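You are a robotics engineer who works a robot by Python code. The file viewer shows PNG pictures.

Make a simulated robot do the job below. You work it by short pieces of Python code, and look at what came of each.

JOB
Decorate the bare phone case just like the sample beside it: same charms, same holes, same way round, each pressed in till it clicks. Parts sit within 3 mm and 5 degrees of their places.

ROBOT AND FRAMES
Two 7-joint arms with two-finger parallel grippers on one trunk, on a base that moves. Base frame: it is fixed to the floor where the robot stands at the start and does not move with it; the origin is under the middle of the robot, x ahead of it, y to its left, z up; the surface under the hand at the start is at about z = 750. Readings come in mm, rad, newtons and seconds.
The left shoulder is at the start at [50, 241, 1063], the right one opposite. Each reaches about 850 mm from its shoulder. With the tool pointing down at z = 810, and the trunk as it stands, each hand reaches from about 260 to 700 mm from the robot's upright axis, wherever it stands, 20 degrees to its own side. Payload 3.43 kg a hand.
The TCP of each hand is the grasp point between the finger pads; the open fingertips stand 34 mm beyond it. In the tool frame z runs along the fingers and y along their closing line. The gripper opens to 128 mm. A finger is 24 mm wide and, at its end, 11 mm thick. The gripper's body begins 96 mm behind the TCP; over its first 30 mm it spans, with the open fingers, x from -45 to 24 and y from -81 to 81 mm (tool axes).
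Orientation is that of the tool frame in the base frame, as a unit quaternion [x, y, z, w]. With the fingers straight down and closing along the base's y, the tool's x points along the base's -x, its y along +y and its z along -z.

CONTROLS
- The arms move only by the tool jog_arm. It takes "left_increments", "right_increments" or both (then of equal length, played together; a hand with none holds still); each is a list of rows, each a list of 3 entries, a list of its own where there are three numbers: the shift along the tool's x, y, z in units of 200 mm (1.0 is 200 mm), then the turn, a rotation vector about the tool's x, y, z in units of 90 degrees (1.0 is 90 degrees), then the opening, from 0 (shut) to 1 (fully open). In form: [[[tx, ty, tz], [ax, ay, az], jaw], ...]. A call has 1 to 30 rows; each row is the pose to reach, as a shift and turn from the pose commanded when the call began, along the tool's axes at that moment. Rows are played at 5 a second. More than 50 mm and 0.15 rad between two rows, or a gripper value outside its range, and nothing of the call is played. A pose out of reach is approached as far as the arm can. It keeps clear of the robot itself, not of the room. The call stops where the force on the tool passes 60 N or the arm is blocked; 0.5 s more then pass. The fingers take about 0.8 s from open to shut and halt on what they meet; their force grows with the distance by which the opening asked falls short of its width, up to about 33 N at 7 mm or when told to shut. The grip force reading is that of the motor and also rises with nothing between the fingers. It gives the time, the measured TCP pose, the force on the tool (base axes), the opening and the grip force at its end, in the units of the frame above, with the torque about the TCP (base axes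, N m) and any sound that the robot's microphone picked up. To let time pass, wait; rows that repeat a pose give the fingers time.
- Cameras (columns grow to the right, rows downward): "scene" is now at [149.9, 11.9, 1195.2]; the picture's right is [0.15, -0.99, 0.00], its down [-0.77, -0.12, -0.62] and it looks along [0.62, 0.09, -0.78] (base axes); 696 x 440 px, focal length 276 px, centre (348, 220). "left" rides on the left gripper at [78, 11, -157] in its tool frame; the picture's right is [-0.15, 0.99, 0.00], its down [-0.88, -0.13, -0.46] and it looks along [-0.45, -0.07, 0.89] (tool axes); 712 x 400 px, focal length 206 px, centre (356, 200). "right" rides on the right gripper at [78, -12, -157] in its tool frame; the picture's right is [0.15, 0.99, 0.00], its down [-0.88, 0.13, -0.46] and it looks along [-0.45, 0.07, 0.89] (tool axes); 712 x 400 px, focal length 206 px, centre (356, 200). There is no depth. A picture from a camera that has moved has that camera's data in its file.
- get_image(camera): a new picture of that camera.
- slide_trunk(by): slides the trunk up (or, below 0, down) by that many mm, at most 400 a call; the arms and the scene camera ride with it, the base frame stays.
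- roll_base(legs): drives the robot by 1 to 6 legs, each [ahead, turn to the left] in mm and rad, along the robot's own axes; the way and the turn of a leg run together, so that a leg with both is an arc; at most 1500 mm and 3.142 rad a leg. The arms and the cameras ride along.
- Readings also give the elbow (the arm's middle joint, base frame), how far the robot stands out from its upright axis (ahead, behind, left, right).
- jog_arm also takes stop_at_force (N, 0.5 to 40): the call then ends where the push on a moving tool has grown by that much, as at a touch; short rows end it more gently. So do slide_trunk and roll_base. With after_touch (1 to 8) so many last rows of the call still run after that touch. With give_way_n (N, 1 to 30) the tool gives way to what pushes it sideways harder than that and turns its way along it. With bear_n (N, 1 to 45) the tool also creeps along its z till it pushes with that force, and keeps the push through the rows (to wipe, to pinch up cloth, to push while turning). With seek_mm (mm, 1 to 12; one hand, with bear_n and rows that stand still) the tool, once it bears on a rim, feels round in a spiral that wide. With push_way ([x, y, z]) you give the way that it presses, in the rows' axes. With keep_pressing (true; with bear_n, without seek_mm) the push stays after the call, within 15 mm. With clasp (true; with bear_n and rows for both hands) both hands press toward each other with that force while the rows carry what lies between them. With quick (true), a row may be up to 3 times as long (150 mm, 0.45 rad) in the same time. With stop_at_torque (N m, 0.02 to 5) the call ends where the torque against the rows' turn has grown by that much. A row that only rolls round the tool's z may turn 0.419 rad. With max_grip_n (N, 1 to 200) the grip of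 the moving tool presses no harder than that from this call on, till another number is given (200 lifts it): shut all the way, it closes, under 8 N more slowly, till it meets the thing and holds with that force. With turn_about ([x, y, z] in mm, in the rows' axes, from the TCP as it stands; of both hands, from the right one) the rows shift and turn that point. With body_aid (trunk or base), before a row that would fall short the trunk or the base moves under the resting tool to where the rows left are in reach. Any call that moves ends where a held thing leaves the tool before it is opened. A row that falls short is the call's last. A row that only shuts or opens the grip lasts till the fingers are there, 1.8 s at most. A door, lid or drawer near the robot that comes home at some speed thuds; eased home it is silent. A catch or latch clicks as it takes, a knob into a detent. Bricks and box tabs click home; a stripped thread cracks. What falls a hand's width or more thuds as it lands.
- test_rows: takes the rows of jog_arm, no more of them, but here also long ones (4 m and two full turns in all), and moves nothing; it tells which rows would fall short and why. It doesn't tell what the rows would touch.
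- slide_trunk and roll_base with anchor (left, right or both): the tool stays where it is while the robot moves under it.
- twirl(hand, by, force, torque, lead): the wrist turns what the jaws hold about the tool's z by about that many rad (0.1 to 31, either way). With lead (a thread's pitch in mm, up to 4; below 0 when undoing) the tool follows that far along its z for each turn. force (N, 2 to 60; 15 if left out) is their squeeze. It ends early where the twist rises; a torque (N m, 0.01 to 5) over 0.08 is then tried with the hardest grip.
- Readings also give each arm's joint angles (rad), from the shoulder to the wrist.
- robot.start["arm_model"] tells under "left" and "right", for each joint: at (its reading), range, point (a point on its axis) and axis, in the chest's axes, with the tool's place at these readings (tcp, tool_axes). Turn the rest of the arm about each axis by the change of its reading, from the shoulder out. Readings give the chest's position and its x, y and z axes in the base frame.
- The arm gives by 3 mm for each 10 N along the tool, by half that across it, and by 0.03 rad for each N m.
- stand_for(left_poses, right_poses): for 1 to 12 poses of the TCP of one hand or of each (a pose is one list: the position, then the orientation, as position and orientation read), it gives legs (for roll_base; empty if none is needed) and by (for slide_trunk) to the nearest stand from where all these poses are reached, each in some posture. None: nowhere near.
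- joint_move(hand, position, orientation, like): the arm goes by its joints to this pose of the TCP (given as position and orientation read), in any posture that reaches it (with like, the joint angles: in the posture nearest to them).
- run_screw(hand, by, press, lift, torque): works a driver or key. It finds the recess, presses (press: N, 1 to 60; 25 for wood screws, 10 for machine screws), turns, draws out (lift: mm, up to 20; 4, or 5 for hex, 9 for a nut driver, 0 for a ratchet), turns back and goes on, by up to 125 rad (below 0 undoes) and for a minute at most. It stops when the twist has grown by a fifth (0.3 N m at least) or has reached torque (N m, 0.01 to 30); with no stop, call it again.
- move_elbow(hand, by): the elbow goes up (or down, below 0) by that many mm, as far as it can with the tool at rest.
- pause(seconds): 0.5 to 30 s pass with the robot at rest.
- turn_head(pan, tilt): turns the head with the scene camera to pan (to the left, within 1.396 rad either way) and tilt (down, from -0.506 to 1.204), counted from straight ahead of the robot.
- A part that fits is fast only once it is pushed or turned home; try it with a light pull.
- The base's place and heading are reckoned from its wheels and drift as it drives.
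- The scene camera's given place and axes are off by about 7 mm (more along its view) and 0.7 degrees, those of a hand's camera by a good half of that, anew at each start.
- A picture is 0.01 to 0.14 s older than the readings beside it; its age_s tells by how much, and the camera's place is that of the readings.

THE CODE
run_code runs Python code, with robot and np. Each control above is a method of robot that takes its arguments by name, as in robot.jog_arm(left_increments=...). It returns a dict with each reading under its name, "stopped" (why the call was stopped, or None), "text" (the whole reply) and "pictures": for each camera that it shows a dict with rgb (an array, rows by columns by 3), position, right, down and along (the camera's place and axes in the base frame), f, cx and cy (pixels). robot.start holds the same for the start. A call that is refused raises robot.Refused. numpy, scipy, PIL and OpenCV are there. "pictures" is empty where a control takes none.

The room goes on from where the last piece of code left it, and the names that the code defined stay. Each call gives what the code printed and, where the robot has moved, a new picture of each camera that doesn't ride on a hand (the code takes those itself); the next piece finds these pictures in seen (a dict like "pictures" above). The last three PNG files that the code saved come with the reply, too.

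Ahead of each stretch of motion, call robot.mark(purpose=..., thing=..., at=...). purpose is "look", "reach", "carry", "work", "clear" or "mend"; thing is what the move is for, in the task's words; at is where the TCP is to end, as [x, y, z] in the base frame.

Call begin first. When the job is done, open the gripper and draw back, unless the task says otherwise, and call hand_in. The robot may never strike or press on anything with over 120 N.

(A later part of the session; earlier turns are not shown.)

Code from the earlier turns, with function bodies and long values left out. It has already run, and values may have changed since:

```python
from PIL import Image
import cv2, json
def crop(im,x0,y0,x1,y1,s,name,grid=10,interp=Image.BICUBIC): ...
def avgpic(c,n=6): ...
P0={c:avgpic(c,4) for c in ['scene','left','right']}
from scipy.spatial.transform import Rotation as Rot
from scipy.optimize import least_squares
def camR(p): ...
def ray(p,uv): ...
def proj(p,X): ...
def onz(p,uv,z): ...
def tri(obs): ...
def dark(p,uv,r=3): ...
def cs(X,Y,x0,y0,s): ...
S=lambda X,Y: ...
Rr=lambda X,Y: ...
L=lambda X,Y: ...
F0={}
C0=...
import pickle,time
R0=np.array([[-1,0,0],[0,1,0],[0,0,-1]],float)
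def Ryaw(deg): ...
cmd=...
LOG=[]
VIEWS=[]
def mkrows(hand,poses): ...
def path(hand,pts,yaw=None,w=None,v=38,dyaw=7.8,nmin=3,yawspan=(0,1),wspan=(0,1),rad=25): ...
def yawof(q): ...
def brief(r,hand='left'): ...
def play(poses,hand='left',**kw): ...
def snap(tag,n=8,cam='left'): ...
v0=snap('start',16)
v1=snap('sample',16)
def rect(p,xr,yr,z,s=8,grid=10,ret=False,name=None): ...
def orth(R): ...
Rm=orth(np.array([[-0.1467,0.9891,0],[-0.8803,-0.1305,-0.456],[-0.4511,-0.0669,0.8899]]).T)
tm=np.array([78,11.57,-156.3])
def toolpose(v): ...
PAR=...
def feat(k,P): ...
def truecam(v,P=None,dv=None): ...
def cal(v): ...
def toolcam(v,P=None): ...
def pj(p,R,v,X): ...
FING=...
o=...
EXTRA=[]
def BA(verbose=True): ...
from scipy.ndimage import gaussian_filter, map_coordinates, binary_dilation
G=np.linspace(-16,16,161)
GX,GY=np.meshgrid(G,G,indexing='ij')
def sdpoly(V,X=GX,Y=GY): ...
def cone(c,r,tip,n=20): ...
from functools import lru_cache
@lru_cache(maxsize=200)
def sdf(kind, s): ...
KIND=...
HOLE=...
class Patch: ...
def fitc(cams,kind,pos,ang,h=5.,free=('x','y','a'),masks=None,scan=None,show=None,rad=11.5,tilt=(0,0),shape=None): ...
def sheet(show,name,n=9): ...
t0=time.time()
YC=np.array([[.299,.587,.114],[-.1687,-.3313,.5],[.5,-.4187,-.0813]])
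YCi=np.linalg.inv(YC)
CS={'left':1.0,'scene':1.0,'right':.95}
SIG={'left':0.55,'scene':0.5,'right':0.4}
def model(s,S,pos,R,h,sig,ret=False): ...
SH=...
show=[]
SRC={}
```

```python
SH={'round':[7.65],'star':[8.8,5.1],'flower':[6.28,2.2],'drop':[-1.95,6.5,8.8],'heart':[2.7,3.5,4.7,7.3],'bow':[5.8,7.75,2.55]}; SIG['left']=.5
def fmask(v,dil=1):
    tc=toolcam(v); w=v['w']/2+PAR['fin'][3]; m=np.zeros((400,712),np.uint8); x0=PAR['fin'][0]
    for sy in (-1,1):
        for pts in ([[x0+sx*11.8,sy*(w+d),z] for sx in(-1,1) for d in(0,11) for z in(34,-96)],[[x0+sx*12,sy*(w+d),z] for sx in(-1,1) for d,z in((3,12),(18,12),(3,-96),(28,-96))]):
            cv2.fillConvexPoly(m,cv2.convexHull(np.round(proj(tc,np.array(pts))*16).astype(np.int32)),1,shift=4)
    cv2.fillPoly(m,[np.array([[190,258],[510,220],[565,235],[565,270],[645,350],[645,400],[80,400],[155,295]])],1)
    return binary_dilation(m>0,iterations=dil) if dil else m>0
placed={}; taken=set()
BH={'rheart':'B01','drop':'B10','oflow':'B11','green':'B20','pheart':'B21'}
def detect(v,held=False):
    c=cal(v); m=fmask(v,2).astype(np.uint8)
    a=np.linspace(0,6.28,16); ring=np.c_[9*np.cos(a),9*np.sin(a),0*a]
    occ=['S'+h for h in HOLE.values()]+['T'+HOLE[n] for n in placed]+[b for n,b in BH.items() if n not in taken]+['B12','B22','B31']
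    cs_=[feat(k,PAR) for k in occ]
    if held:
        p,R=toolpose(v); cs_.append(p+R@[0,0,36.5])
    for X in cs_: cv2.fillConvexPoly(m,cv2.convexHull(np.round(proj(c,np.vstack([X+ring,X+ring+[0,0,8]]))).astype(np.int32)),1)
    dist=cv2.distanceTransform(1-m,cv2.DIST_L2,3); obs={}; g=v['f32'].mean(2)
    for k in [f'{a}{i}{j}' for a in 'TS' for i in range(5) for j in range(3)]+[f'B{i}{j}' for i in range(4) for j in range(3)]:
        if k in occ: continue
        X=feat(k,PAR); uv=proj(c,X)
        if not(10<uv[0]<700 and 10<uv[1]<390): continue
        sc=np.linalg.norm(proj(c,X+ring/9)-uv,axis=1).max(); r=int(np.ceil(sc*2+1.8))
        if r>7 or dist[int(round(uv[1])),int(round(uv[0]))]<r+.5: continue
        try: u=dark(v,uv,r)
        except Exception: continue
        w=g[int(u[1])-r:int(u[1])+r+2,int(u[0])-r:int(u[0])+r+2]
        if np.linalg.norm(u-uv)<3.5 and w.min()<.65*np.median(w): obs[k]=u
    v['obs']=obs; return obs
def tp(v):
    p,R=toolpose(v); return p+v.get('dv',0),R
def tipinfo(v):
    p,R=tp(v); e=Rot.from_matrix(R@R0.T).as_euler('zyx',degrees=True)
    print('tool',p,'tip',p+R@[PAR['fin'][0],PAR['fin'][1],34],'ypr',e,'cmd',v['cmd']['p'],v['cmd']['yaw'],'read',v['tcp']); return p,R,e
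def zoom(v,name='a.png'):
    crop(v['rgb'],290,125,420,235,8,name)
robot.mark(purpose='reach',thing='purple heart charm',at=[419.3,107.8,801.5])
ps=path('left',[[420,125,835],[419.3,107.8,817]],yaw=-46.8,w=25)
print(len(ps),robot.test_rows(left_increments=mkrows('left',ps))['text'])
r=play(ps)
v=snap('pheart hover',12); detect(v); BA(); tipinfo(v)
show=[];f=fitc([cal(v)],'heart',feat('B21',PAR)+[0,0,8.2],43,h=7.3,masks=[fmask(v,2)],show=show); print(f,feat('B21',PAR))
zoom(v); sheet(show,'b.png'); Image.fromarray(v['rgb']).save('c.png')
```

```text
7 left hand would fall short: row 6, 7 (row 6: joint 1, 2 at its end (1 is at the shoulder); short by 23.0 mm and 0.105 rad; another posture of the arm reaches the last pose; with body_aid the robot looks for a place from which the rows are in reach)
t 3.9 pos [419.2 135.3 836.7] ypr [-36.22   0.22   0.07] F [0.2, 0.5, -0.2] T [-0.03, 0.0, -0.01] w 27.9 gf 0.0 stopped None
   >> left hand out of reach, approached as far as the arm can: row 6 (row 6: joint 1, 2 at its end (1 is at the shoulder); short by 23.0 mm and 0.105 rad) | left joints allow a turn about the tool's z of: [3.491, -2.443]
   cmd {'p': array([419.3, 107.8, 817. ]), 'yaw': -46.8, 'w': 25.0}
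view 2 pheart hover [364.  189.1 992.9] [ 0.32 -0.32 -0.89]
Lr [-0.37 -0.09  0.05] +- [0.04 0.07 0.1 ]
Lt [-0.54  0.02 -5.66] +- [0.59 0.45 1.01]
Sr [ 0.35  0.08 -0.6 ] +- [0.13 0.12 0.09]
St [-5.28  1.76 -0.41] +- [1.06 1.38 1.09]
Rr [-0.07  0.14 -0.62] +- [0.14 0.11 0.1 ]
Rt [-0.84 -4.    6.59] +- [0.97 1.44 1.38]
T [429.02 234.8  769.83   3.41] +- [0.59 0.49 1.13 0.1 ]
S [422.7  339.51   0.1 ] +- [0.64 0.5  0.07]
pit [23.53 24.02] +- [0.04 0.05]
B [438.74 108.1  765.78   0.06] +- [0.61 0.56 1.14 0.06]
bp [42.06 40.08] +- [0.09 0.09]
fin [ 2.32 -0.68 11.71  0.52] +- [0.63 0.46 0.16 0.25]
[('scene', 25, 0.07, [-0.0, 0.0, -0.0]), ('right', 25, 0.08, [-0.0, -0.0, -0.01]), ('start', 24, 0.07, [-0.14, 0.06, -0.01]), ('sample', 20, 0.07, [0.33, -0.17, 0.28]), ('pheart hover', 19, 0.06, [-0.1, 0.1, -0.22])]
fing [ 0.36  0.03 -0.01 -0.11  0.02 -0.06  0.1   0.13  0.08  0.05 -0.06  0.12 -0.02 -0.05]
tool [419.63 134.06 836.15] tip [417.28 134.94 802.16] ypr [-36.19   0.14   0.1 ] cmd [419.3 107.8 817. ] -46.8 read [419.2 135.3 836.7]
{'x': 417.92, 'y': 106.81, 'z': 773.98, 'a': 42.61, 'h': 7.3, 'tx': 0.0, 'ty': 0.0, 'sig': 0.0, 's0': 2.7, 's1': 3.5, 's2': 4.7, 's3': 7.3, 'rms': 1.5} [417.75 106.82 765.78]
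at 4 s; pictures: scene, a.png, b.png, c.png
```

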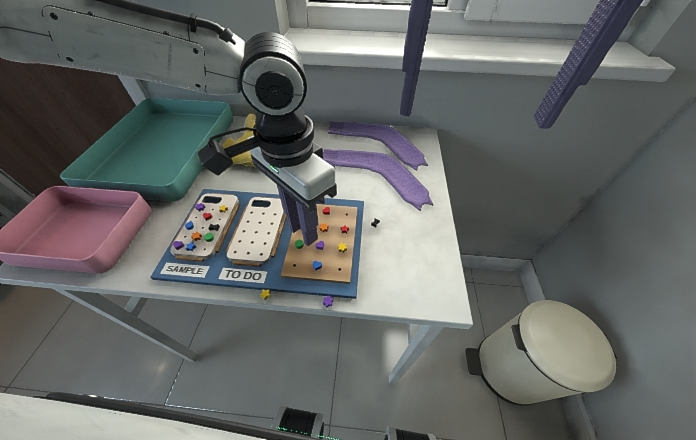

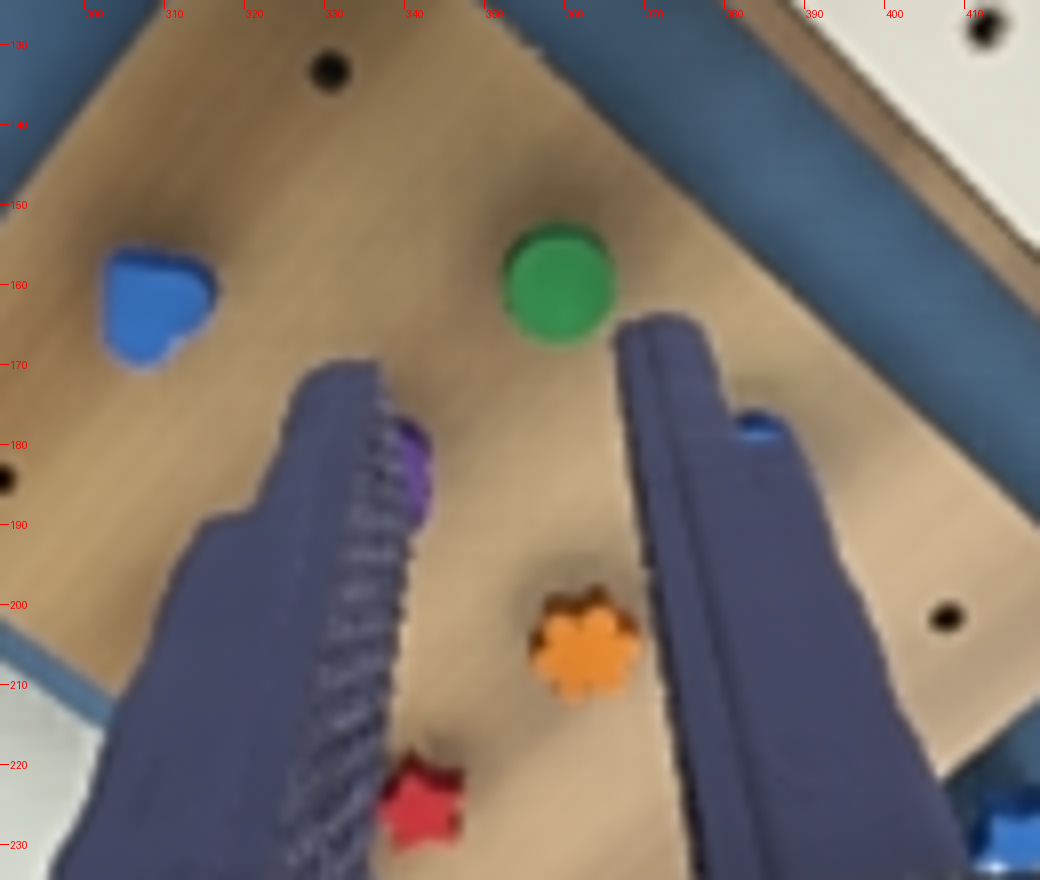

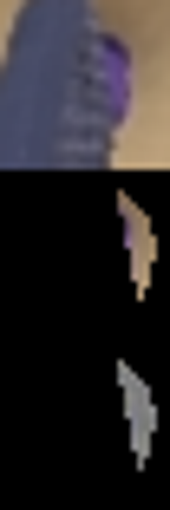

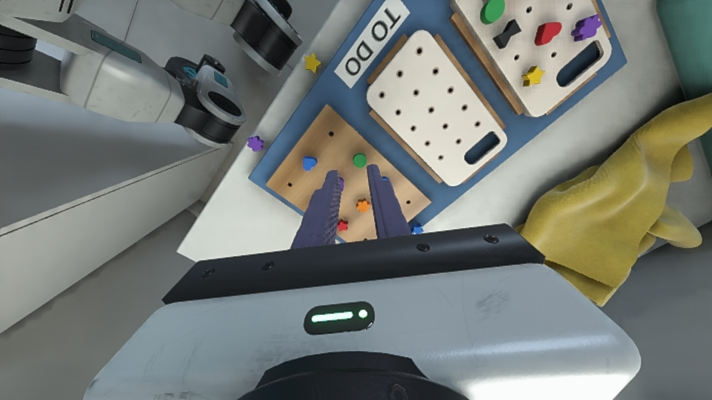

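```python
print(r['text'])
AM=robot.start['arm_model']
def fk(q,hand='left',chest=np.array([-0.7,1.0,1063.1]),allp=False):
    m=AM[hand]; R=np.eye(3); t=np.zeros(3); pts=[]
    for i in range(7):
        a=np.array(m['axis'][i]); a/=np.linalg.norm(a); p=np.array(m['point'][i]); Ri=Rot.from_rotvec(a*(q[i]-m['at'][i])).as_matrix()
        pts.append(R@p+t+chest)
        t=t+R@(p-Ri@p); R=R@Ri
    out=R@np.array(m['tcp'])+t+chest,R@np.array(m['tool_axes']).T
    return out+(np.array(pts),) if allp else out
qn=np.array(r['left_joint angles']); print(fk(qn,allp=True))
lo,hi=np.array(AM['left']['range']).T
def ik(p,yaw,q0,chest=np.array([-0.7,1.0,1063.1]),wq=.3):
    Rt=Ryaw(yaw)
    def f(q):
        P,R=fk(q,chest=chest); return np.r_[P-p,300*Rot.from_matrix(R@Rt.T).as_rotvec(),wq*(q-q0)]
    s=least_squares(f,np.clip(q0,lo+.01,hi-.01),bounds=(lo,hi)); return s.x,np.linalg.norm(s.fun[:6])
rng=np.random.default_rng(0); sols=[]
for i in range(40):
    q,e=ik(np.array([419,107,817.]),-46.8,rng.uniform(lo,hi))
    if e<.5: sols.append(q)
for q in sorted(sols,key=lambda q:(np.sign(q[5]),q[0])): print(q,fk(q,allp=True)[2][3],round(np.minimum(q-lo,hi-q).min(),2))
```

```text
t: 3.9
left_position: [419.2, 135.3, 836.7]
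left_orientation: [0.311, 0.951, 0.0, -0.002]
left_contact_force: [0.2, 0.5, -0.2]
left_torque: [-0.03, 0.0, -0.01]
left_gripper_width: 27.9
left_gripper_force: 0.0
left_joint angles: [-1.166, 2.562, 1.108, 1.909, 1.827, -1.255, 0.579]
left_elbow: [302.4, 397.2, 1161.0]
left hand out of reach, approached as far as the arm can: row 6 (row 6: joint 1, 2 at its end (1 is at the shoulder); short by 23.0 mm and 0.105 rad)
right_position: [435.1, -71.2, 1074.2]
right_orientation: [0.001, 1.0, 0.0, 0.0]
right_contact_force: [-0.7, -0.1, 0.2]
right_torque: [0.01, -0.02, -0.04]
right_gripper_width: 128.3
right_gripper_force: 0.1
right_joint angles: [1.937, 0.316, -1.274, 1.429, -1.253, 2.009, -1.904]
right_elbow: [327.3, -319.5, 1174.9]
left joints allow a turn about the tool's z of: [3.491, -2.443]
trunk travel left (down, up): [-234.0, 167.0]
robot x, y, heading: [-1.5, -1.5, 0.0]
stands out: [480.0, 280.0, 464.0, 388.0]
chest position: [-0.7, 1.1, 1063.7]
chest axes: [[1.0, 0.0, -0.0001], [0.0, 1.0, -0.0001], [0.0001, 0.0001, 1.0]]
head pan, tilt: [0.148, 0.899]
(array([418.77, 136.63, 835.4 ]), array([[-0.81,  0.59, -0.  ],
       [ 0.59,  0.81,  0.  ],
       [ 0.  ,  0.  , -1.  ]]), array([[  49.3 ,  177.7 , 1063.1 ],
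       [  49.3 ,  242.1 , 1063.1 ],
       [ 120.86,  293.09, 1093.8 ],
       [ 300.25,  396.97, 1160.94],
       [ 351.11,  317.02, 1135.55],
       [ 419.58,  135.86, 1071.4 ],
       [ 419.37,  136.06, 1016.4 ]]))
[ 1.06  0.44 -0.99  1.87  1.2  -2.01  0.4 ] [306.2  358.44 932.72] 0.0
[ 1.06  0.44 -0.99  1.87  1.2  -2.01  0.4 ] [306.2  358.43 932.72] 0.0
[ 1.06  0.44 -0.99  1.87  1.2  -2.01  0.4 ] [306.2  358.43 932.72] 0.0
[ 1.06  0.44 -0.99  1.87  1.2  -2.01  0.4 ] [306.2  358.43 932.72] 0.0
[ 1.06  0.44 -0.99  1.87  1.2  -2.01  0.4 ] [306.2  358.43 932.72] 0.0
[ 1.16  0.49 -1.11  1.87  1.28 -1.91  0.43] [311.43 370.9  957.12] 0.09
[ 1.53  0.57 -1.56  1.87  1.54 -1.57  0.49] [ 321.55  391.45 1052.79] 0.43
[ 1.68  0.56 -1.73  1.87  1.63 -1.45  0.49] [ 321.73  389.24 1088.91] 0.56
[ 1.41  0.56 -1.42  1.87 -1.68  1.68 -2.66] [ 319.92  389.35 1022.92] 0.33
[ 1.44  0.56 -1.45  1.87 -1.66  1.65 -2.66] [ 320.39  390.15 1029.55] 0.35
[ 1.87  0.51 -1.97  1.87 -1.38  1.27 -2.68] [ 318.59  376.99 1139.4 ] 0.33
at 4 s; pictures: none, as the robot has not moved
```

```python
qb=np.array([1.75,0.55,-1.8,1.87,1.66,-1.4,0.49])
for t in np.linspace(0,1,11):
    P,R,pts=fk(qn+(qb-qn)*t,allp=True); print(round(t,1),P,R[:,2],pts[3])
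poses={'pheart':((418,107),-47),'bstar':((538,135),-53),'oflow':((460,109),-3),'green':((416,147),-60),'drop':((457,149),19),'rheart':((502,112),-37),'bow':((498,12),69),'pflow':((321,74),-1),'ystar':((317,179),-45),
'T40':((380,256),-87),'T41':((382,232),-87),'T00':((474,262),3),'T02':((477,214),-15),'T32':((407,210),-87)}
def margin(q): return np.minimum(q-lo,hi-q).min()
def ikm(p,yaw,q0,chest):
    Rt=Ryaw(yaw)
    def f(q):
        P,R=fk(q,chest=chest); return np.r_[P-p,300*Rot.from_matrix(R@Rt.T).as_rotvec(),.5*np.exp(-np.minimum(q-lo,hi-q)*4)]
    s=least_squares(f,np.clip(q0,lo+.05,hi-.05),bounds=(lo,hi),max_nfev=60); return s.x,np.linalg.norm(s.fun[:6])
for name,q0,turn,dz in [('B',qb,0,0),('A',qn,-20,0),('A',qn,-25,0),('A',qn,-30,0),('A',qn,-25,-60),('A',qn,-35,0)]:
    out=[]
    for k,(xy,yaw) in poses.items():
        p=Rot.from_euler('z',-turn,degrees=True).apply([*xy,790 if k in('bow','pflow','ystar') else 802])
        q,e=ikm(p,yaw-turn,q0,np.array([-.7,1,1063.+dz])); out.append(f'{k}:{e:.0f}/{margin(q):.2f}')
    print(name,turn,dz,' '.join(out))
cr=cal(P0['right']); cs_=cal(P0['scene'])
print('wall',onz(cr,(200,10),0),onz(cr,(232,180),0),onz(cr,(218,20),0),onz(cs_,(535,265),0),'cab',onz(cr,(305,23),0),onz(cr,(218,14),0),'bin',onz(cr,(290,105),0),'wheels',onz(cr,(352,36),60),onz(cr,(432,52),60))
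Image.fromarray(v['rgb']).resize((1424,800),Image.BICUBIC).save('a.png')
```

```text
0.0 [418.77 136.63 835.4 ] [-0.  0. -1.] [ 300.25  396.97 1160.94]
0.1 [454.86 273.27 874.36] [ 0.09  0.13 -0.99] [ 234.88  450.   1200.47]
0.2 [444.15 383.67 899.57] [ 0.12  0.15 -0.98] [ 163.05  494.39 1204.32]
0.3 [413.17 448.28 891.58] [ 0.13  0.08 -0.99] [ 102.76  527.4  1173.89]
0.4 [390.71 458.17 856.36] [ 0.13 -0.07 -0.99] [  69.2   546.99 1119.44]
0.5 [390.11 416.92 816.21] [ 0.12 -0.25 -0.96] [  70.55  552.02 1057.57]
0.6 [404.86 339.44 792.06] [ 0.08 -0.4  -0.91] [ 105.71  542.39 1006.75]
0.7 [418.62 248.17 789.91] [ 0.   -0.46 -0.89] [164.65 519.06 982.36]
0.8 [421.09 167.46 800.46] [-0.07 -0.42 -0.9 ] [231.35 483.84 992.71]
0.9 [417.53 117.61 811.28] [-0.08 -0.25 -0.96] [ 288.16  439.11 1037.32]
1.0 [424.43 109.97 822.16] [ 0.02  0.01 -1.  ] [ 320.24  387.54 1107.5 ]
B 0 0 pheart:0/0.64 bstar:0/0.63 oflow:0/0.66 green:0/0.58 drop:0/0.67 rheart:0/0.65 bow:0/0.50 pflow:0/0.35 ystar:0/0.18 T40:0/0.39 T41:0/0.40 T00:0/0.62 T02:0/0.63 T32:0/0.50
A -20 0 pheart:0/0.27 bstar:0/0.22 oflow:0/0.25 green:0/0.25 drop:0/0.36 rheart:0/0.22 bow:2/0.00 pflow:0/0.04 ystar:26/0.00 T40:0/0.11 T41:0/0.10 T00:0/0.46 T02:0/0.42 T32:0/0.19
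A -25 0 pheart:0/0.22 bstar:0/0.30 oflow:0/0.37 green:0/0.17 drop:0/0.32 rheart:0/0.33 bow:0/0.08 pflow:7/0.00 ystar:41/0.00 T40:0/0.05 T41:0/0.04 T00:0/0.38 T02:0/0.39 T32:0/0.12
A -30 0 pheart:0/0.14 bstar:0/0.37 oflow:0/0.29 green:0/0.11 drop:0/0.25 rheart:0/0.41 bow:0/0.18 pflow:24/0.00 ystar:54/0.00 T40:0/0.01 T41:2/0.00 T00:0/0.26 T02:0/0.33 T32:0/0.07
A -25 -60 pheart:0/0.22 bstar:0/0.39 oflow:0/0.37 green:0/0.18 drop:0/0.33 rheart:0/0.40 bow:0/0.13 pflow:9/0.00 ystar:43/0.00 T40:0/0.06 T41:0/0.05 T00:0/0.24 T02:0/0.39 T32:0/0.13
A -35 0 pheart:0/0.08 bstar:0/0.51 oflow:0/0.22 green:0/0.04 drop:0/0.19 rheart:0/0.38 bow:0/0.29 pflow:41/0.00 ystar:66/0.00 T40:5/0.00 T41:10/0.00 T00:0/0.19 T02:0/0.25 T32:0/0.02
wall [ 134.73 -837.21    0.  ] [ 963.68 -787.59    0.  ] [ 158.38 -761.59   -0.  ] [ 964.34 -801.87    0.  ] cab [ 106.35 -364.68    0.  ] [ 136.36 -758.52    0.  ] bin [ 466.41 -428.58    0.  ] wheels [ 131.36 -139.69   60.  ] [131.78 234.98  60.  ]
at 4 s; pictures: a.png
```

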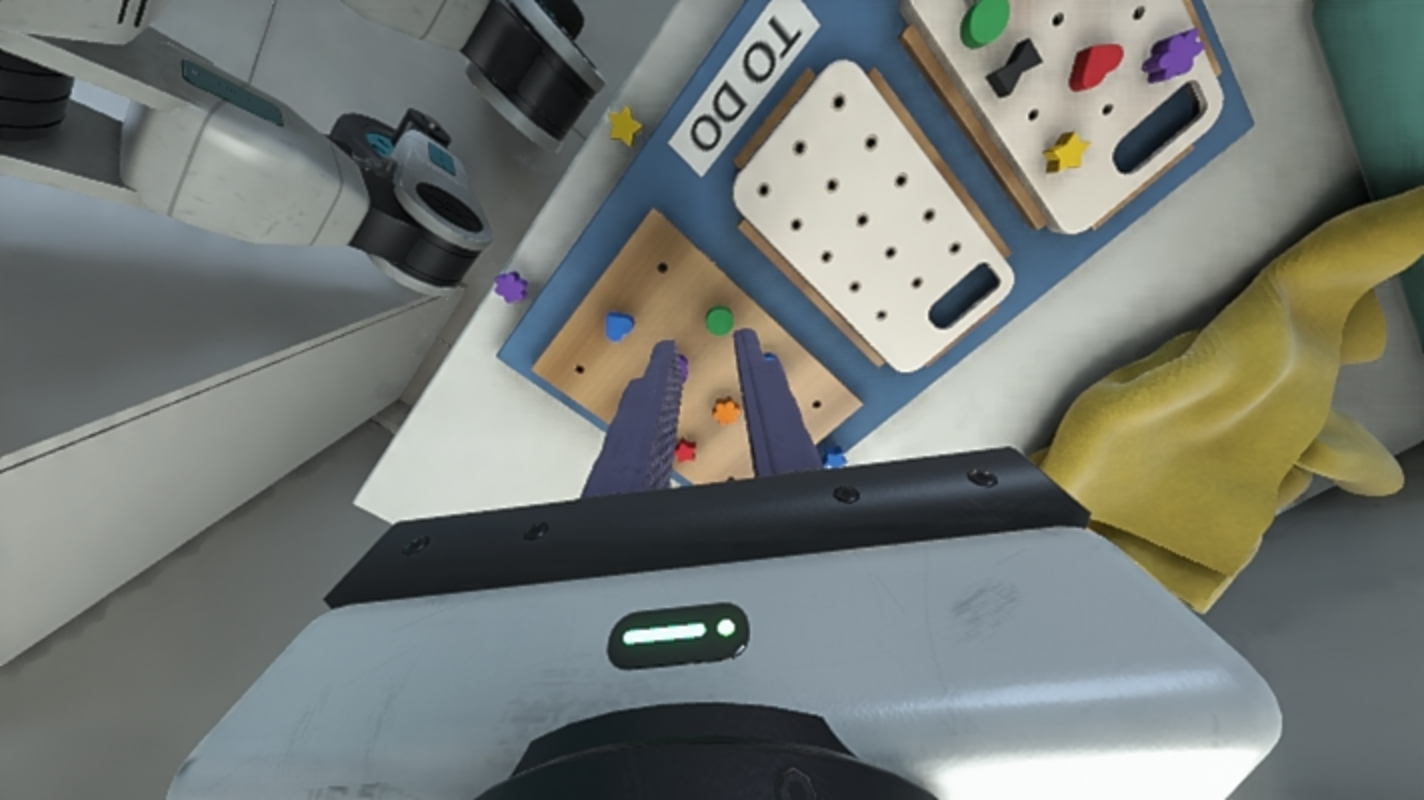

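```python
cmd['left']=dict(p=np.array([419.5,134.8,836.3]),yaw=-36.2,w=28.)
for start in [(420,200,925),(420,260,925),(420,290,925)]:
    qa,e=ikm(np.array(start,float),-40,qn,np.array([-.7,1,1063.]))
    qe,e2=ikm(np.array([419,115,910.]),-46.8,qb,np.array([-.7,1,1063.]))
    Ps=np.array([fk(qa+(qe-qa)*t)[0] for t in np.linspace(0,1,21)])
    print(start,qa,qe,e,e2,Ps.max(0),Ps.min(0))
print(Ps)
c1=cal(v1); 
print('pink',tri([(c1,np.array([1068,349])/2),(cal(v0),np.array([822,323])/2)]), 'green',tri([(c1,np.array([985,408])/2),(cal(v0),np.array([785,347])/2)]))
ps=path('left',[[420,290,925]],yaw=-40)
print(robot.test_rows(left_increments=mkrows('left',ps)))
```

```text
(420, 200, 925) [-0.88  2.4   1.03  1.91  2.03 -1.38  0.29] [ 1.95  0.57 -1.77  1.85  1.88 -1.5   0.42] 0.0013078628015516637 0.005660821976128028 [429.34 414.67 962.39] [391.33 110.8  882.62]
(420, 260, 925) [-0.77  2.28  0.88  1.91  2.02 -1.39  0.14] [ 1.95  0.57 -1.77  1.85  1.88 -1.5   0.42] 0.0005089270368629093 0.005660821976128028 [420.65 409.57 945.62] [386.46 110.28 876.35]
(420, 290, 925) [-0.72  2.22  0.81  1.9   2.01 -1.4   0.06] [ 1.95  0.57 -1.77  1.85  1.88 -1.5   0.42] 0.00033204062271996915 0.005660821976128028 [420.   411.23 938.66] [384.68 110.28 871.99]
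[[420.   290.   925.1 ]
 [417.19 329.8  934.37]
 [410.44 362.7  938.66]
 [401.97 387.66 937.62]
 [393.84 403.94 931.71]
 [387.72 411.23 922.07]
 [384.68 409.59 910.26]
 [385.08 399.48 898.04]
 [388.63 381.72 887.07]
 [394.5  357.48 878.64]
 [401.5  328.16 873.55]
 [408.32 295.41 871.99]
 [413.81 260.98 873.6 ]
 [417.2  226.67 877.55]
 [418.22 194.27 882.79]
 [417.19 165.4  888.26]
 [414.93 141.54 893.16]
 [412.69 123.88 897.16]
 [411.85 113.28 900.56]
 [413.67 110.28 904.34]
 [419.   115.   910.1 ]]
pink (array([464.73, 487.61, 793.32]), [array([-0.,  0.]), array([ 0., -0.])]) green (array([490.18, 441.45, 798.83]), [array([ 1.6, -3.8]), array([-0.7,  2.1])])
{'stopped': None, 'text': 'every row is in reach', 'every row is in reach': '', 'pictures': {}}
at 4 s; pictures: scene
```

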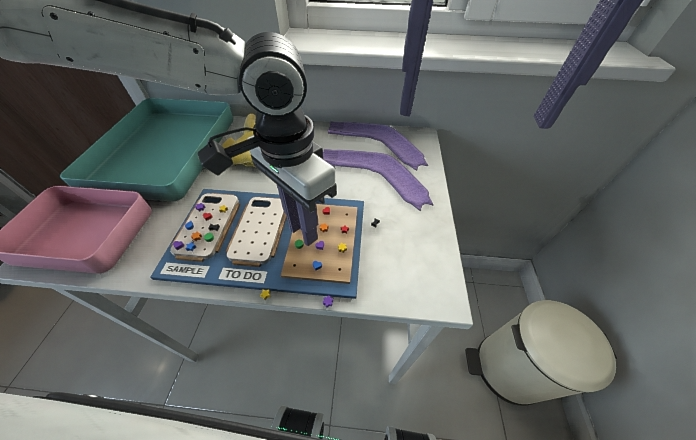

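```python
def safe(ps,hand='left',**kw):
    t=robot.test_rows(**{hand+'_increments':mkrows(hand,ps)})['text']
    if not t.startswith('every row is in reach'): raise RuntimeError(t)
    return play(ps,hand,**kw)
robot.mark(purpose='mend',thing='arm posture, to reach the purple heart charm',at=[419,115,910])
r=safe(path('left',[[420,260,925]],yaw=-40,w=25))
r=robot.joint_move(hand='left',position=[419,115,910],orientation=Rot.from_matrix(Ryaw(-46.8)).as_quat().tolist(),like=qe.tolist()); LOG.append(r); print(r['text'])
cmd['left']=dict(p=np.array([419,115,910.]),yaw=-46.8,w=25.)
v=snap('after flip',8); detect(v); BA(); tipinfo(v)
```

```text
t 5.5 pos [421.1 260.5 923.7] ypr [-40.24  -0.03  -0.25] F [-0.7, -0.9, -0.1] T [0.03, 0.02, 0.03] w 25.1 gf 0.0 stopped None
   >> left joints allow a turn about the tool's z of: [3.142, -2.967]
   cmd {'p': array([420., 260., 925.]), 'yaw': -40.0, 'w': 25.0}
t: 11.2
left_position: [419.1, 115.9, 909.6]
left_orientation: [0.399, 0.917, -0.002, 0.0]
left_contact_force: [-0.1, 0.1, 0.6]
left_torque: [0.0, 0.01, 0.0]
left_gripper_width: 25.1
left_gripper_force: 0.1
left_joint angles: [1.906, 0.581, -1.712, 1.852, 1.855, -1.536, 0.428]
left_elbow: [305.0, 394.1, 1150.4]
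right_position: [435.1, -71.3, 1074.1]
right_orientation: [0.001, 1.0, 0.0, 0.0]
right_contact_force: [-0.4, -0.8, 0.0]
right_torque: [0.04, 0.0, 0.01]
right_gripper_width: 128.3
right_gripper_force: 0.1
right_joint angles: [1.936, 0.318, -1.274, 1.431, -1.253, 2.009, -1.904]
right_elbow: [329.6, -321.6, 1176.6]
trunk travel left (down, up): [-234.0, 167.0]
robot x, y, heading: [-1.5, -1.5, 0.0]
stands out: [483.0, 280.0, 455.0, 388.0]
chest position: [-0.4, 0.8, 1063.3]
chest axes: [[1.0, 0.0, 0.0], [0.0, 1.0, -0.0001], [0.0, 0.0001, 1.0]]
head pan, tilt: [0.148, 0.899]
view 3 after flip [ 375.8  180.4 1066.1] [ 0.26 -0.38 -0.89]
Lr [-0.3  -0.07  0.05] +- [0.04 0.06 0.1 ]
Lt [-2.67  0.36 -5.15] +- [0.54 0.42 0.96]
Sr [ 0.34  0.08 -0.62] +- [0.12 0.12 0.09]
St [-4.4   0.52  0.63] +- [1.01 1.34 1.05]
Rr [-0.09  0.13 -0.64] +- [0.14 0.11 0.1 ]
Rt [-1.9  -2.53  7.51] +- [0.94 1.36 1.34]
T [431.13 234.47 768.9    3.43] +- [0.52 0.46 1.11 0.1 ]
S [424.76 339.35   0.09] +- [0.58 0.47 0.07]
pit [23.56 24.06] +- [0.04 0.04]
B [440.87 107.52 764.95   0.05] +- [0.52 0.56 1.12 0.05]
bp [42.13 40.16] +- [0.08 0.09]
fin [ 0.47 -0.58 11.67  0.41] +- [0.55 0.41 0.15 0.24]
[('scene', 25, 0.07, [-0.0, 0.0, -0.0]), ('right', 25, 0.08, [0.0, -0.0, -0.01]), ('start', 24, 0.07, [-0.15, 0.15, -0.01]), ('sample', 20, 0.07, [0.26, -0.42, 0.26]), ('pheart hover', 19, 0.08, [0.19, 0.85, -0.09]), ('after flip', 20, 0.05, [-0.32, -0.21, -0.09])]
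fing [ 0.3  -0.   -0.08 -0.15  0.07 -0.06  0.15  0.13  0.11  0.03 -0.03  0.09 -0.12 -0.04]
tool [419.95 114.85 909.8 ] tip [419.13 114.68 875.8 ] ypr [-46.91   0.13  -0.18] cmd [419. 115. 910.] -46.8 read [419.1 115.9 909.6]
at 11 s; pictures: scene
```

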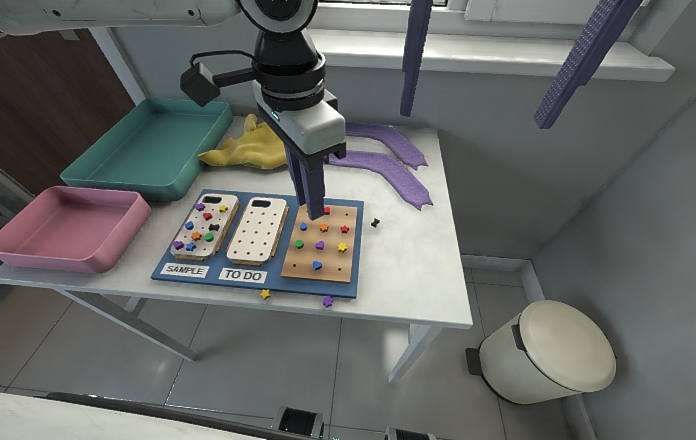

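```python
def truecam(v,P=None,dv=None):
    P=P or PAR
    R=camR(v); p=np.array(v['position'],float)
    dv=v.get('dv') if dv is None else dv
    if v['cam']=='left':
        Rt=R@Rm.T; pt=p-Rt@tm
        if dv is not None: pt=pt+dv[:3]; Rt=Rot.from_rotvec(np.radians(dv[3:])).as_matrix()@Rt
        return pt+Rt@(tm+P['Lt']),Rt@Rot.from_rotvec(np.radians(P['Lr'])).as_matrix()@Rm
    c=v['cam'][0].upper(); p=p+R@P[c+'t']; R=R@Rot.from_rotvec(np.radians(P[c+'r'])).as_matrix()
    if dv is not None: p=p+dv[:3]; R=Rot.from_rotvec(np.radians(dv[3:])).as_matrix()@R
    return p,R
def tp(v):
    p,R=toolpose(v); dv=v.get('dv',np.zeros(6)); return p+dv[:3],Rot.from_rotvec(np.radians(dv[3:])).as_matrix()@R
for u in VIEWS+[P0['scene'],P0['right']]: u['dv']=np.zeros(6)
DVS=np.array([.6,.6,.6,.12,.12,.12])
def BA(verbose=True):
    vs=[P0['scene'],P0['right']]+[v for v in VIEWS if v.get('obs') and not v.get('skip')]
    keys=list(PAR); sizes=[len(PAR[k]) for k in keys]; n0=sum(sizes)
    x0=np.r_[np.concatenate([PAR[k] for k in keys]),np.concatenate([v.get('dv',np.zeros(6)) for v in vs])]
    def un(x): return dict(zip(keys,np.split(x[:n0],np.cumsum(sizes)[:-1])))
    allk=sorted({k for v in vs for k in v['obs']})
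    def res(x,parts=False):
        P=un(x); out=[]; FX={k:feat(k,P) for k in allk}
        for i,v in enumerate(vs):
            p,R=truecam(v,P,x[n0+6*i:n0+6*i+6]); ks=list(v['obs'])
            out.append(((pj(p,R,v,np.array([FX[k] for k in ks]))-np.array([v['obs'][k] for k in ks]))/0.1).ravel())
        tc=toolcam(v0,P); f=P['fin']
        X=np.array([[f[0]+sx*f[2],f[1]+sy*(w/2+f[3]),34] for w,sy,sx,uv in FING])
        out.append(((proj(tc,X)-np.array([u[3] for u in FING]))/0.3).ravel())
        if parts: return out
        out+= [P['Lr']/.4,P['Lt']/3,P['Sr']/.7,P['St']/6,P['Rr']/.4,P['Rt']/3,np.array([f[0]/.5,f[1]/.3,(f[2]-12)/1,f[3]/.5]),(x[n0:].reshape(-1,6)/DVS).ravel(),np.array([P['S'][2]/1.,P['B'][3]/1.]),(P['pit']-[23.5,24])/.03,(P['bp']-[42,40])/.05]
        out+=[np.atleast_1d(e(P)) for e in EXTRA]
        return np.concatenate(out)
    s=least_squares(res,x0,loss='soft_l1',f_scale=2,x_scale='jac',max_nfev=25); PAR.update(un(s.x))
    for i,v in enumerate(vs): v['dv']=s.x[n0+6*i:n0+6*i+6]
    if verbose:
        sd=un(np.sqrt(np.diag(np.linalg.pinv(s.jac.T@s.jac))))
        for k in ['Lr','Lt','T','B','fin']: print(k,PAR[k],'+-',sd[k])
        ps=res(s.x,True)
        for v,r in list(zip(vs,ps))[-8:]: print('  ',v['tag'],len(v['obs']),round(float(np.sqrt((r**2).mean())*.1),2),v['dv'])
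def loc(v,held=False):
    v['dv']=np.zeros(6)
    for it in range(2):
        detect(v,held); ks=list(v['obs'])
        if not ks: print('no holes'); return
        X=np.array([feat(k,PAR) for k in ks]); U=np.array([v['obs'][k] for k in ks])
        s=least_squares(lambda d:np.r_[((pj(*truecam(v,PAR,d),v,X)-U)/.1).ravel(),d/DVS],v['dv'],loss='soft_l1',f_scale=2); v['dv']=s.x
    print('loc',len(ks),'rms',round(float(np.sqrt((s.fun[:-6]**2).mean())*.1),2),v['dv'])
BA()
robot.mark(purpose='reach',thing='purple heart charm',at=[419.3,107,801.5])
X=feat('B21',PAR)
r=safe(path('left',[[X[0],X[1],816]],v=30))
v=snap('pheart hover',12); loc(v); BA(); tipinfo(v)
show=[];f=fitc([cal(v)],'heart',feat('B21',PAR)+[0,0,8.2],43,h=7.3,masks=[fmask(v,2)],show=show); print(f,feat('B21',PAR))
zoom(v); sheet(show,'b.png')
```

```text
Lr [-0.36 -0.07  0.06] +- [0.08 0.1  0.11]
Lt [-2.66  0.66 -5.55] +- [0.64 0.45 0.88]
T [431.07 234.98 770.01   3.44] +- [0.6  0.51 0.96 0.12]
B [440.73 108.36 766.05   0.01] +- [0.61 0.53 0.96 0.04]
fin [ 0.32 -0.13 11.7   0.49] +- [0.48 0.3  0.13 0.22]
   scene 25 0.07 [ 0.    0.05 -0.01 -0.01 -0.01  0.01]
   right 25 0.08 [ 0.01 -0.04 -0.22 -0.   -0.01  0.04]
   start 24 0.06 [ 0.09 -0.22  0.1  -0.01  0.01 -0.03]
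   sample 20 0.05 [ 0.3  -0.66  0.56  0.04 -0.05 -0.02]
   pheart hover 19 0.05 [ 0.14  1.   -0.22  0.04  0.01  0.07]
   after flip 20 0.04 [-0.59  0.02 -0.16 -0.01  0.07 -0.02]
t 12.6 pos [421.6 105.6 814.1] ypr [-46.88   0.14  -0.32] F [0.6, -0.4, 0.0] T [-0.01, -0.01, -0.01] w 25.1 gf 0.0 stopped None
   >> left joints allow a turn about the tool's z of: [3.491, -2.793]
   cmd {'p': array([419.77, 107.09, 816.  ]), 'yaw': -46.8, 'w': 25.0}
view 4 pheart hover [378.2 171.4 972.5] [ 0.26 -0.38 -0.89]
loc 17 rms 0.07 [-1.47 -0.18  0.23 -0.04  0.06 -0.  ]
Lr [-0.34 -0.07  0.02] +- [0.07 0.09 0.11]
Lt [-2.78  0.6  -5.42] +- [0.6  0.43 0.87]
T [431.4  234.93 769.78   3.49] +- [0.57 0.49 0.94 0.12]
B [441.14 108.26 765.8   -0.  ] +- [0.57 0.51 0.93 0.04]
fin [ 0.24 -0.18 11.69  0.47] +- [0.45 0.3  0.13 0.22]
   scene 25 0.07 [ 0.01  0.04 -0.01 -0.01 -0.01  0.01]
   right 25 0.08 [ 0.02 -0.05 -0.22 -0.   -0.01  0.05]
   start 24 0.06 [ 0.15 -0.2   0.06 -0.    0.   -0.02]
   sample 20 0.05 [ 0.48 -0.66  0.49  0.05 -0.04 -0.02]
   pheart hover 19 0.05 [ 0.45  1.06 -0.27  0.04 -0.01  0.08]
   after flip 20 0.04 [-0.25  0.1  -0.2  -0.    0.05 -0.01]
   pheart hover 17 0.06 [-1.08 -0.11  0.17 -0.04  0.06  0.01]
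tool [421.51 105.79 816.51] tip [421.07 105.68 782.51] ypr [-46.85   0.24  -0.28] cmd [419.77 107.09 816.  ] -46.8 read [421.6 105.6 814.1]
{'x': 420.2, 'y': 107.07, 'z': 774.0, 'a': 42.6, 'h': 7.3, 'tx': 0.0, 'ty': 0.0, 'sig': 0.0, 's0': 2.7, 's1': 3.5, 's2': 4.7, 's3': 7.3, 'rms': 2.95} [420.18 106.99 765.8 ]
at 13 s; pictures: scene, a.png, b.png
```

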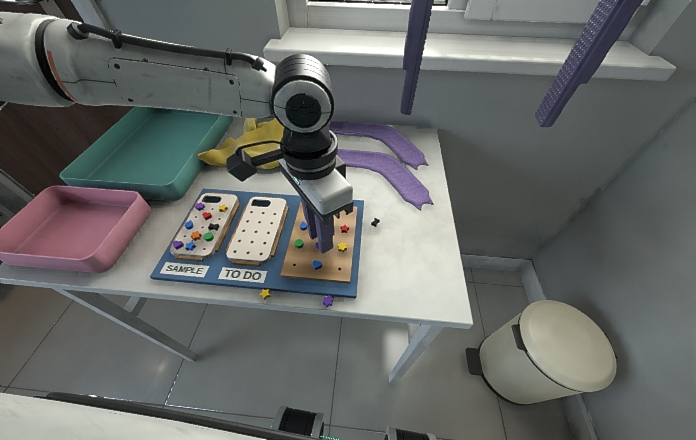

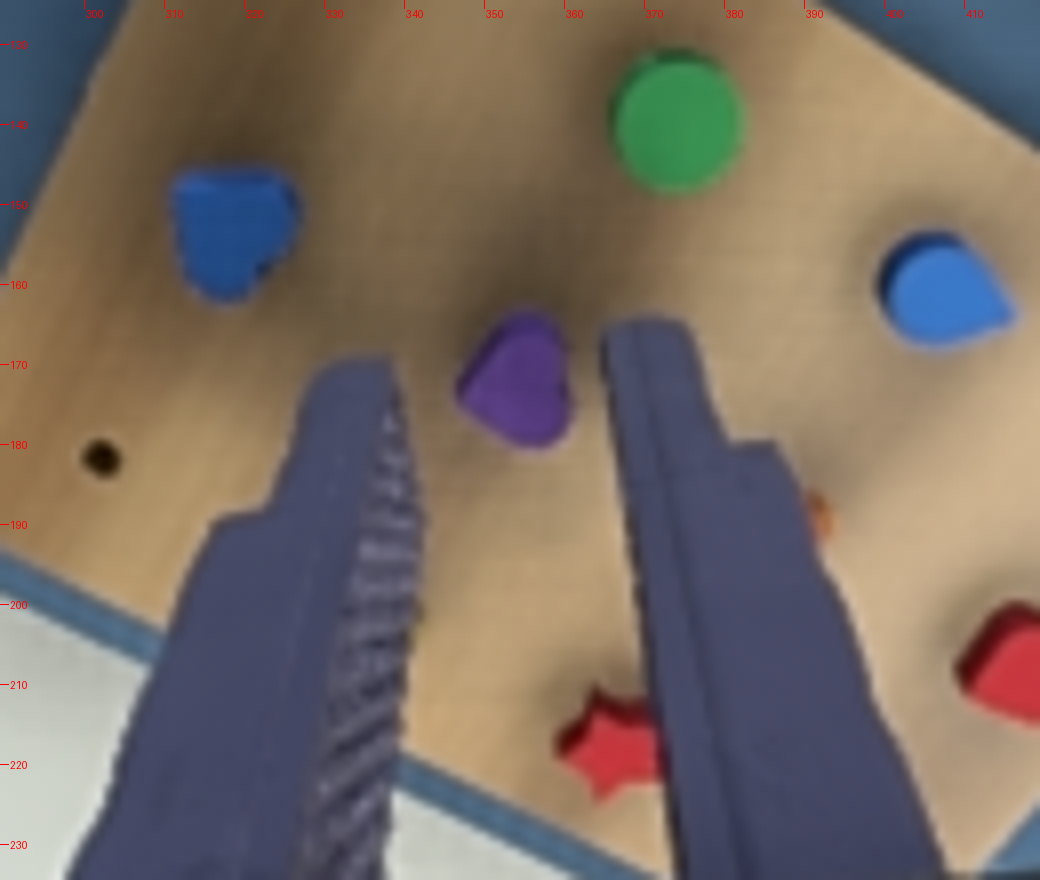

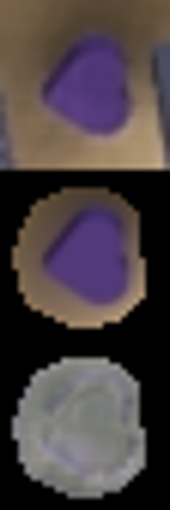

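```python
def tip(v):
    p,R=tp(v); return p+R@[PAR['fin'][0],PAR['fin'][1],34]
def tyaw(v): return Rot.from_matrix(tp(v)[1]@R0.T).as_euler('zyx',degrees=True)[0]
def descend(v,X,yaw,w=None,**kw):
    c=cmd['left']; d=np.asarray(X)-tip(v); dy=(yaw-tyaw(v)+180)%360-180; print('delta',d,dy)
    return safe(path('left',[c['p']+[d[0],d[1],d[2]*.4],c['p']+d],yaw=c['yaw']+dy,w=w,v=5,nmin=3,yawspan=(0,.6),wspan=(0,.6)),stop_at_force=6,**kw)
def shut(**kw):
    c=cmd['left']; return play([(c['p'],c['yaw'],0)],**kw)
r=descend(v,[f['x'],f['y'],f['z']-5.5],f['a']-90)
v=snap('pheart down',8); loc(v); tipinfo(v)
e=tip(v)-[f['x'],f['y'],f['z']-5.5]; print(e)
if r['stopped'] is None and np.abs(e).max()<1.2:
    r=shut()
    v=snap('pheart grip',8); loc(v); tipinfo(v)
zoom(v)
```

```text
delta [ -0.87   1.39 -14.01] -0.5463964164912056
t 13.7 pos [419.7 108.9 800.6] ypr [-47.29   0.16   0.2 ] F [0.4, 0.8, 0.5] T [0.01, 0.0, 0.02] w 25.1 gf 0.1 stopped None
   >> left joints allow a turn about the tool's z of: [3.491, -2.443]
   cmd {'p': array([418.9 , 108.48, 801.99]), 'yaw': -47.3463964164912, 'w': 25.0}
view 5 pheart down [378.6 172.2 958.7] [ 0.25 -0.37 -0.89]
loc 16 rms 0.04 [-1.19  0.65  0.5  -0.02 -0.   -0.01]
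tool [421.11 108.29 802.45] tip [420.69 108.47 768.45] ypr [-47.39   0.22   0.22] cmd [418.9  108.48 801.99] -47.3463964164912 read [419.7 108.9 800.6]
[ 0.49  1.4  -0.05]
at 14 s; pictures: scene, a.png
```

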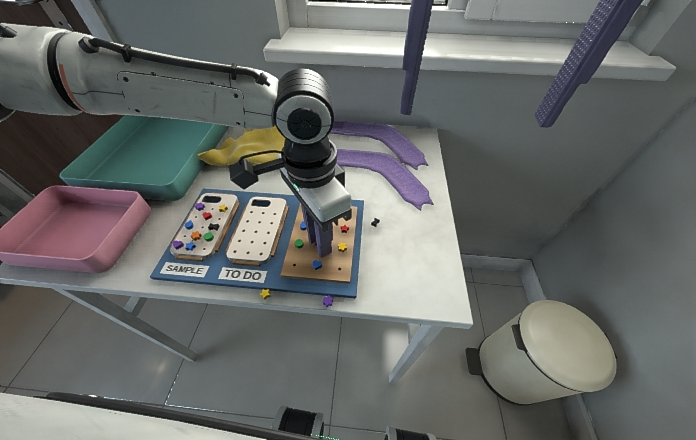

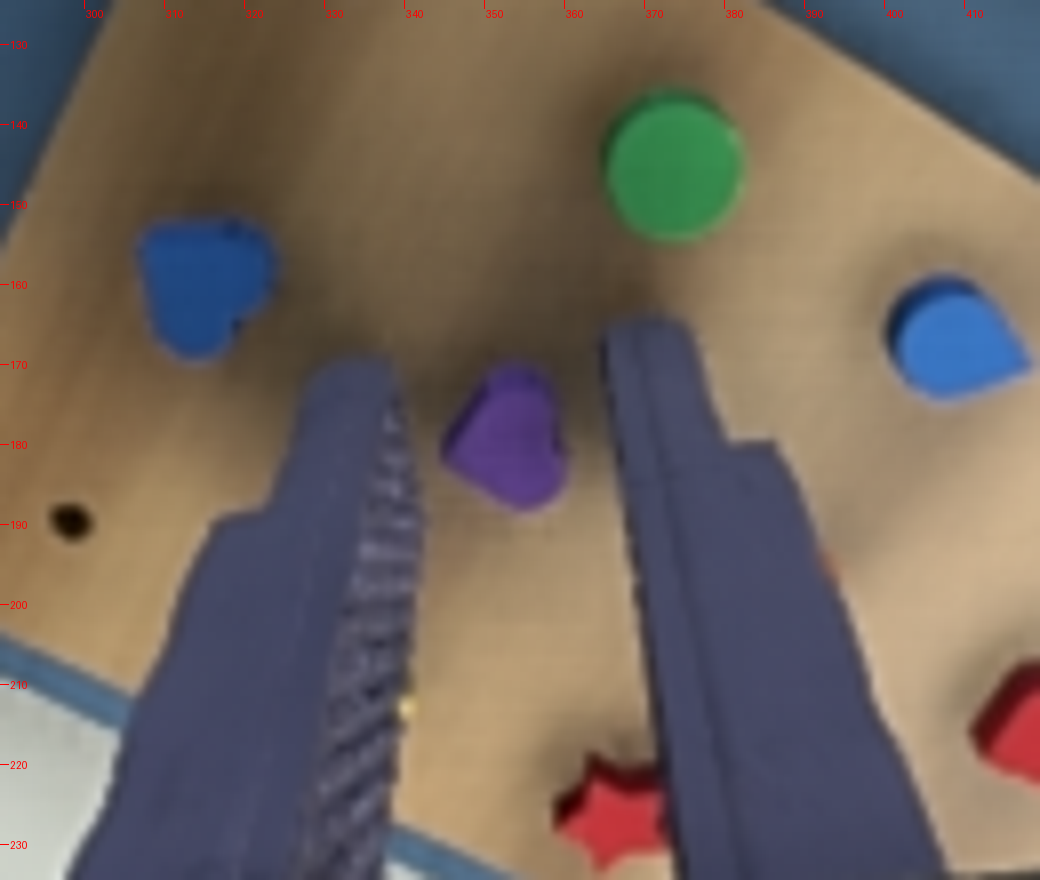

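```python
def shut(e=np.zeros(3),**kw):
    c=cmd['left']; p=c['p']-np.asarray(e); return play([(p,c['yaw'],c['w']*.7),(p,c['yaw'],0)],**kw)
r=shut([.3,.7,0],max_grip_n=30)
v=snap('pheart grip',8); loc(v); tipinfo(v)
def inhand(v,n,z=28.5,a=None,show=None,free=('x','y','a'),dil=0):
    # fit in a frame riding with the tool: axes = base axes at yaw 0
    tc=toolcam(v); Rc=R0@camR(tc); c=dict(tc); c.update(position=R0@tc['position'],right=Rc[:,0],down=Rc[:,1],along=Rc[:,2])
    u=dict(v); u['w']=v['w']+1.0
    return fitc([c],KIND[n],[0,0,-z],a,h=7.3,masks=[fmask(u,1+dil)],show=show,free=free)
show=[]; print(inhand(v,'pheart',a=90,show=show))
zoom(v); sheet(show,'b.png')
```

```text
t 14.7 pos [417.9 108.  802.4] ypr [-47.39   0.09  -0.21] F [-0.4, 0.5, -0.2] T [0.02, 0.01, -0.02] w 14.1 gf 33.3 stopped None
   >> left joints allow a turn about the tool's z of: [3.491, -2.443]
   cmd {'p': array([418.6 , 107.78, 801.99]), 'yaw': -47.3463964164912, 'w': 0.0}
view 6 pheart grip [375.1 173.3 958.2] [ 0.25 -0.38 -0.89]
loc 16 rms 0.04 [ 0.32  0.35  0.46 -0.11 -0.    0.07]
tool [419.42 107.78 802.54] tip [419.09 107.65 768.54] ypr [-47.42   0.06  -0.31] cmd [418.6  107.78 801.99] -47.3463964164912 read [417.9 108.  802.4]
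{'x': 0.82, 'y': -0.17, 'z': -28.5, 'a': 91.87, 'h': 7.3, 'tx': 0.0, 'ty': 0.0, 'sig': 0.0, 's0': 2.7, 's1': 3.5, 's2': 4.7, 's3': 7.3, 'rms': 3.28}
at 15 s; pictures: scene, a.png, b.png
```

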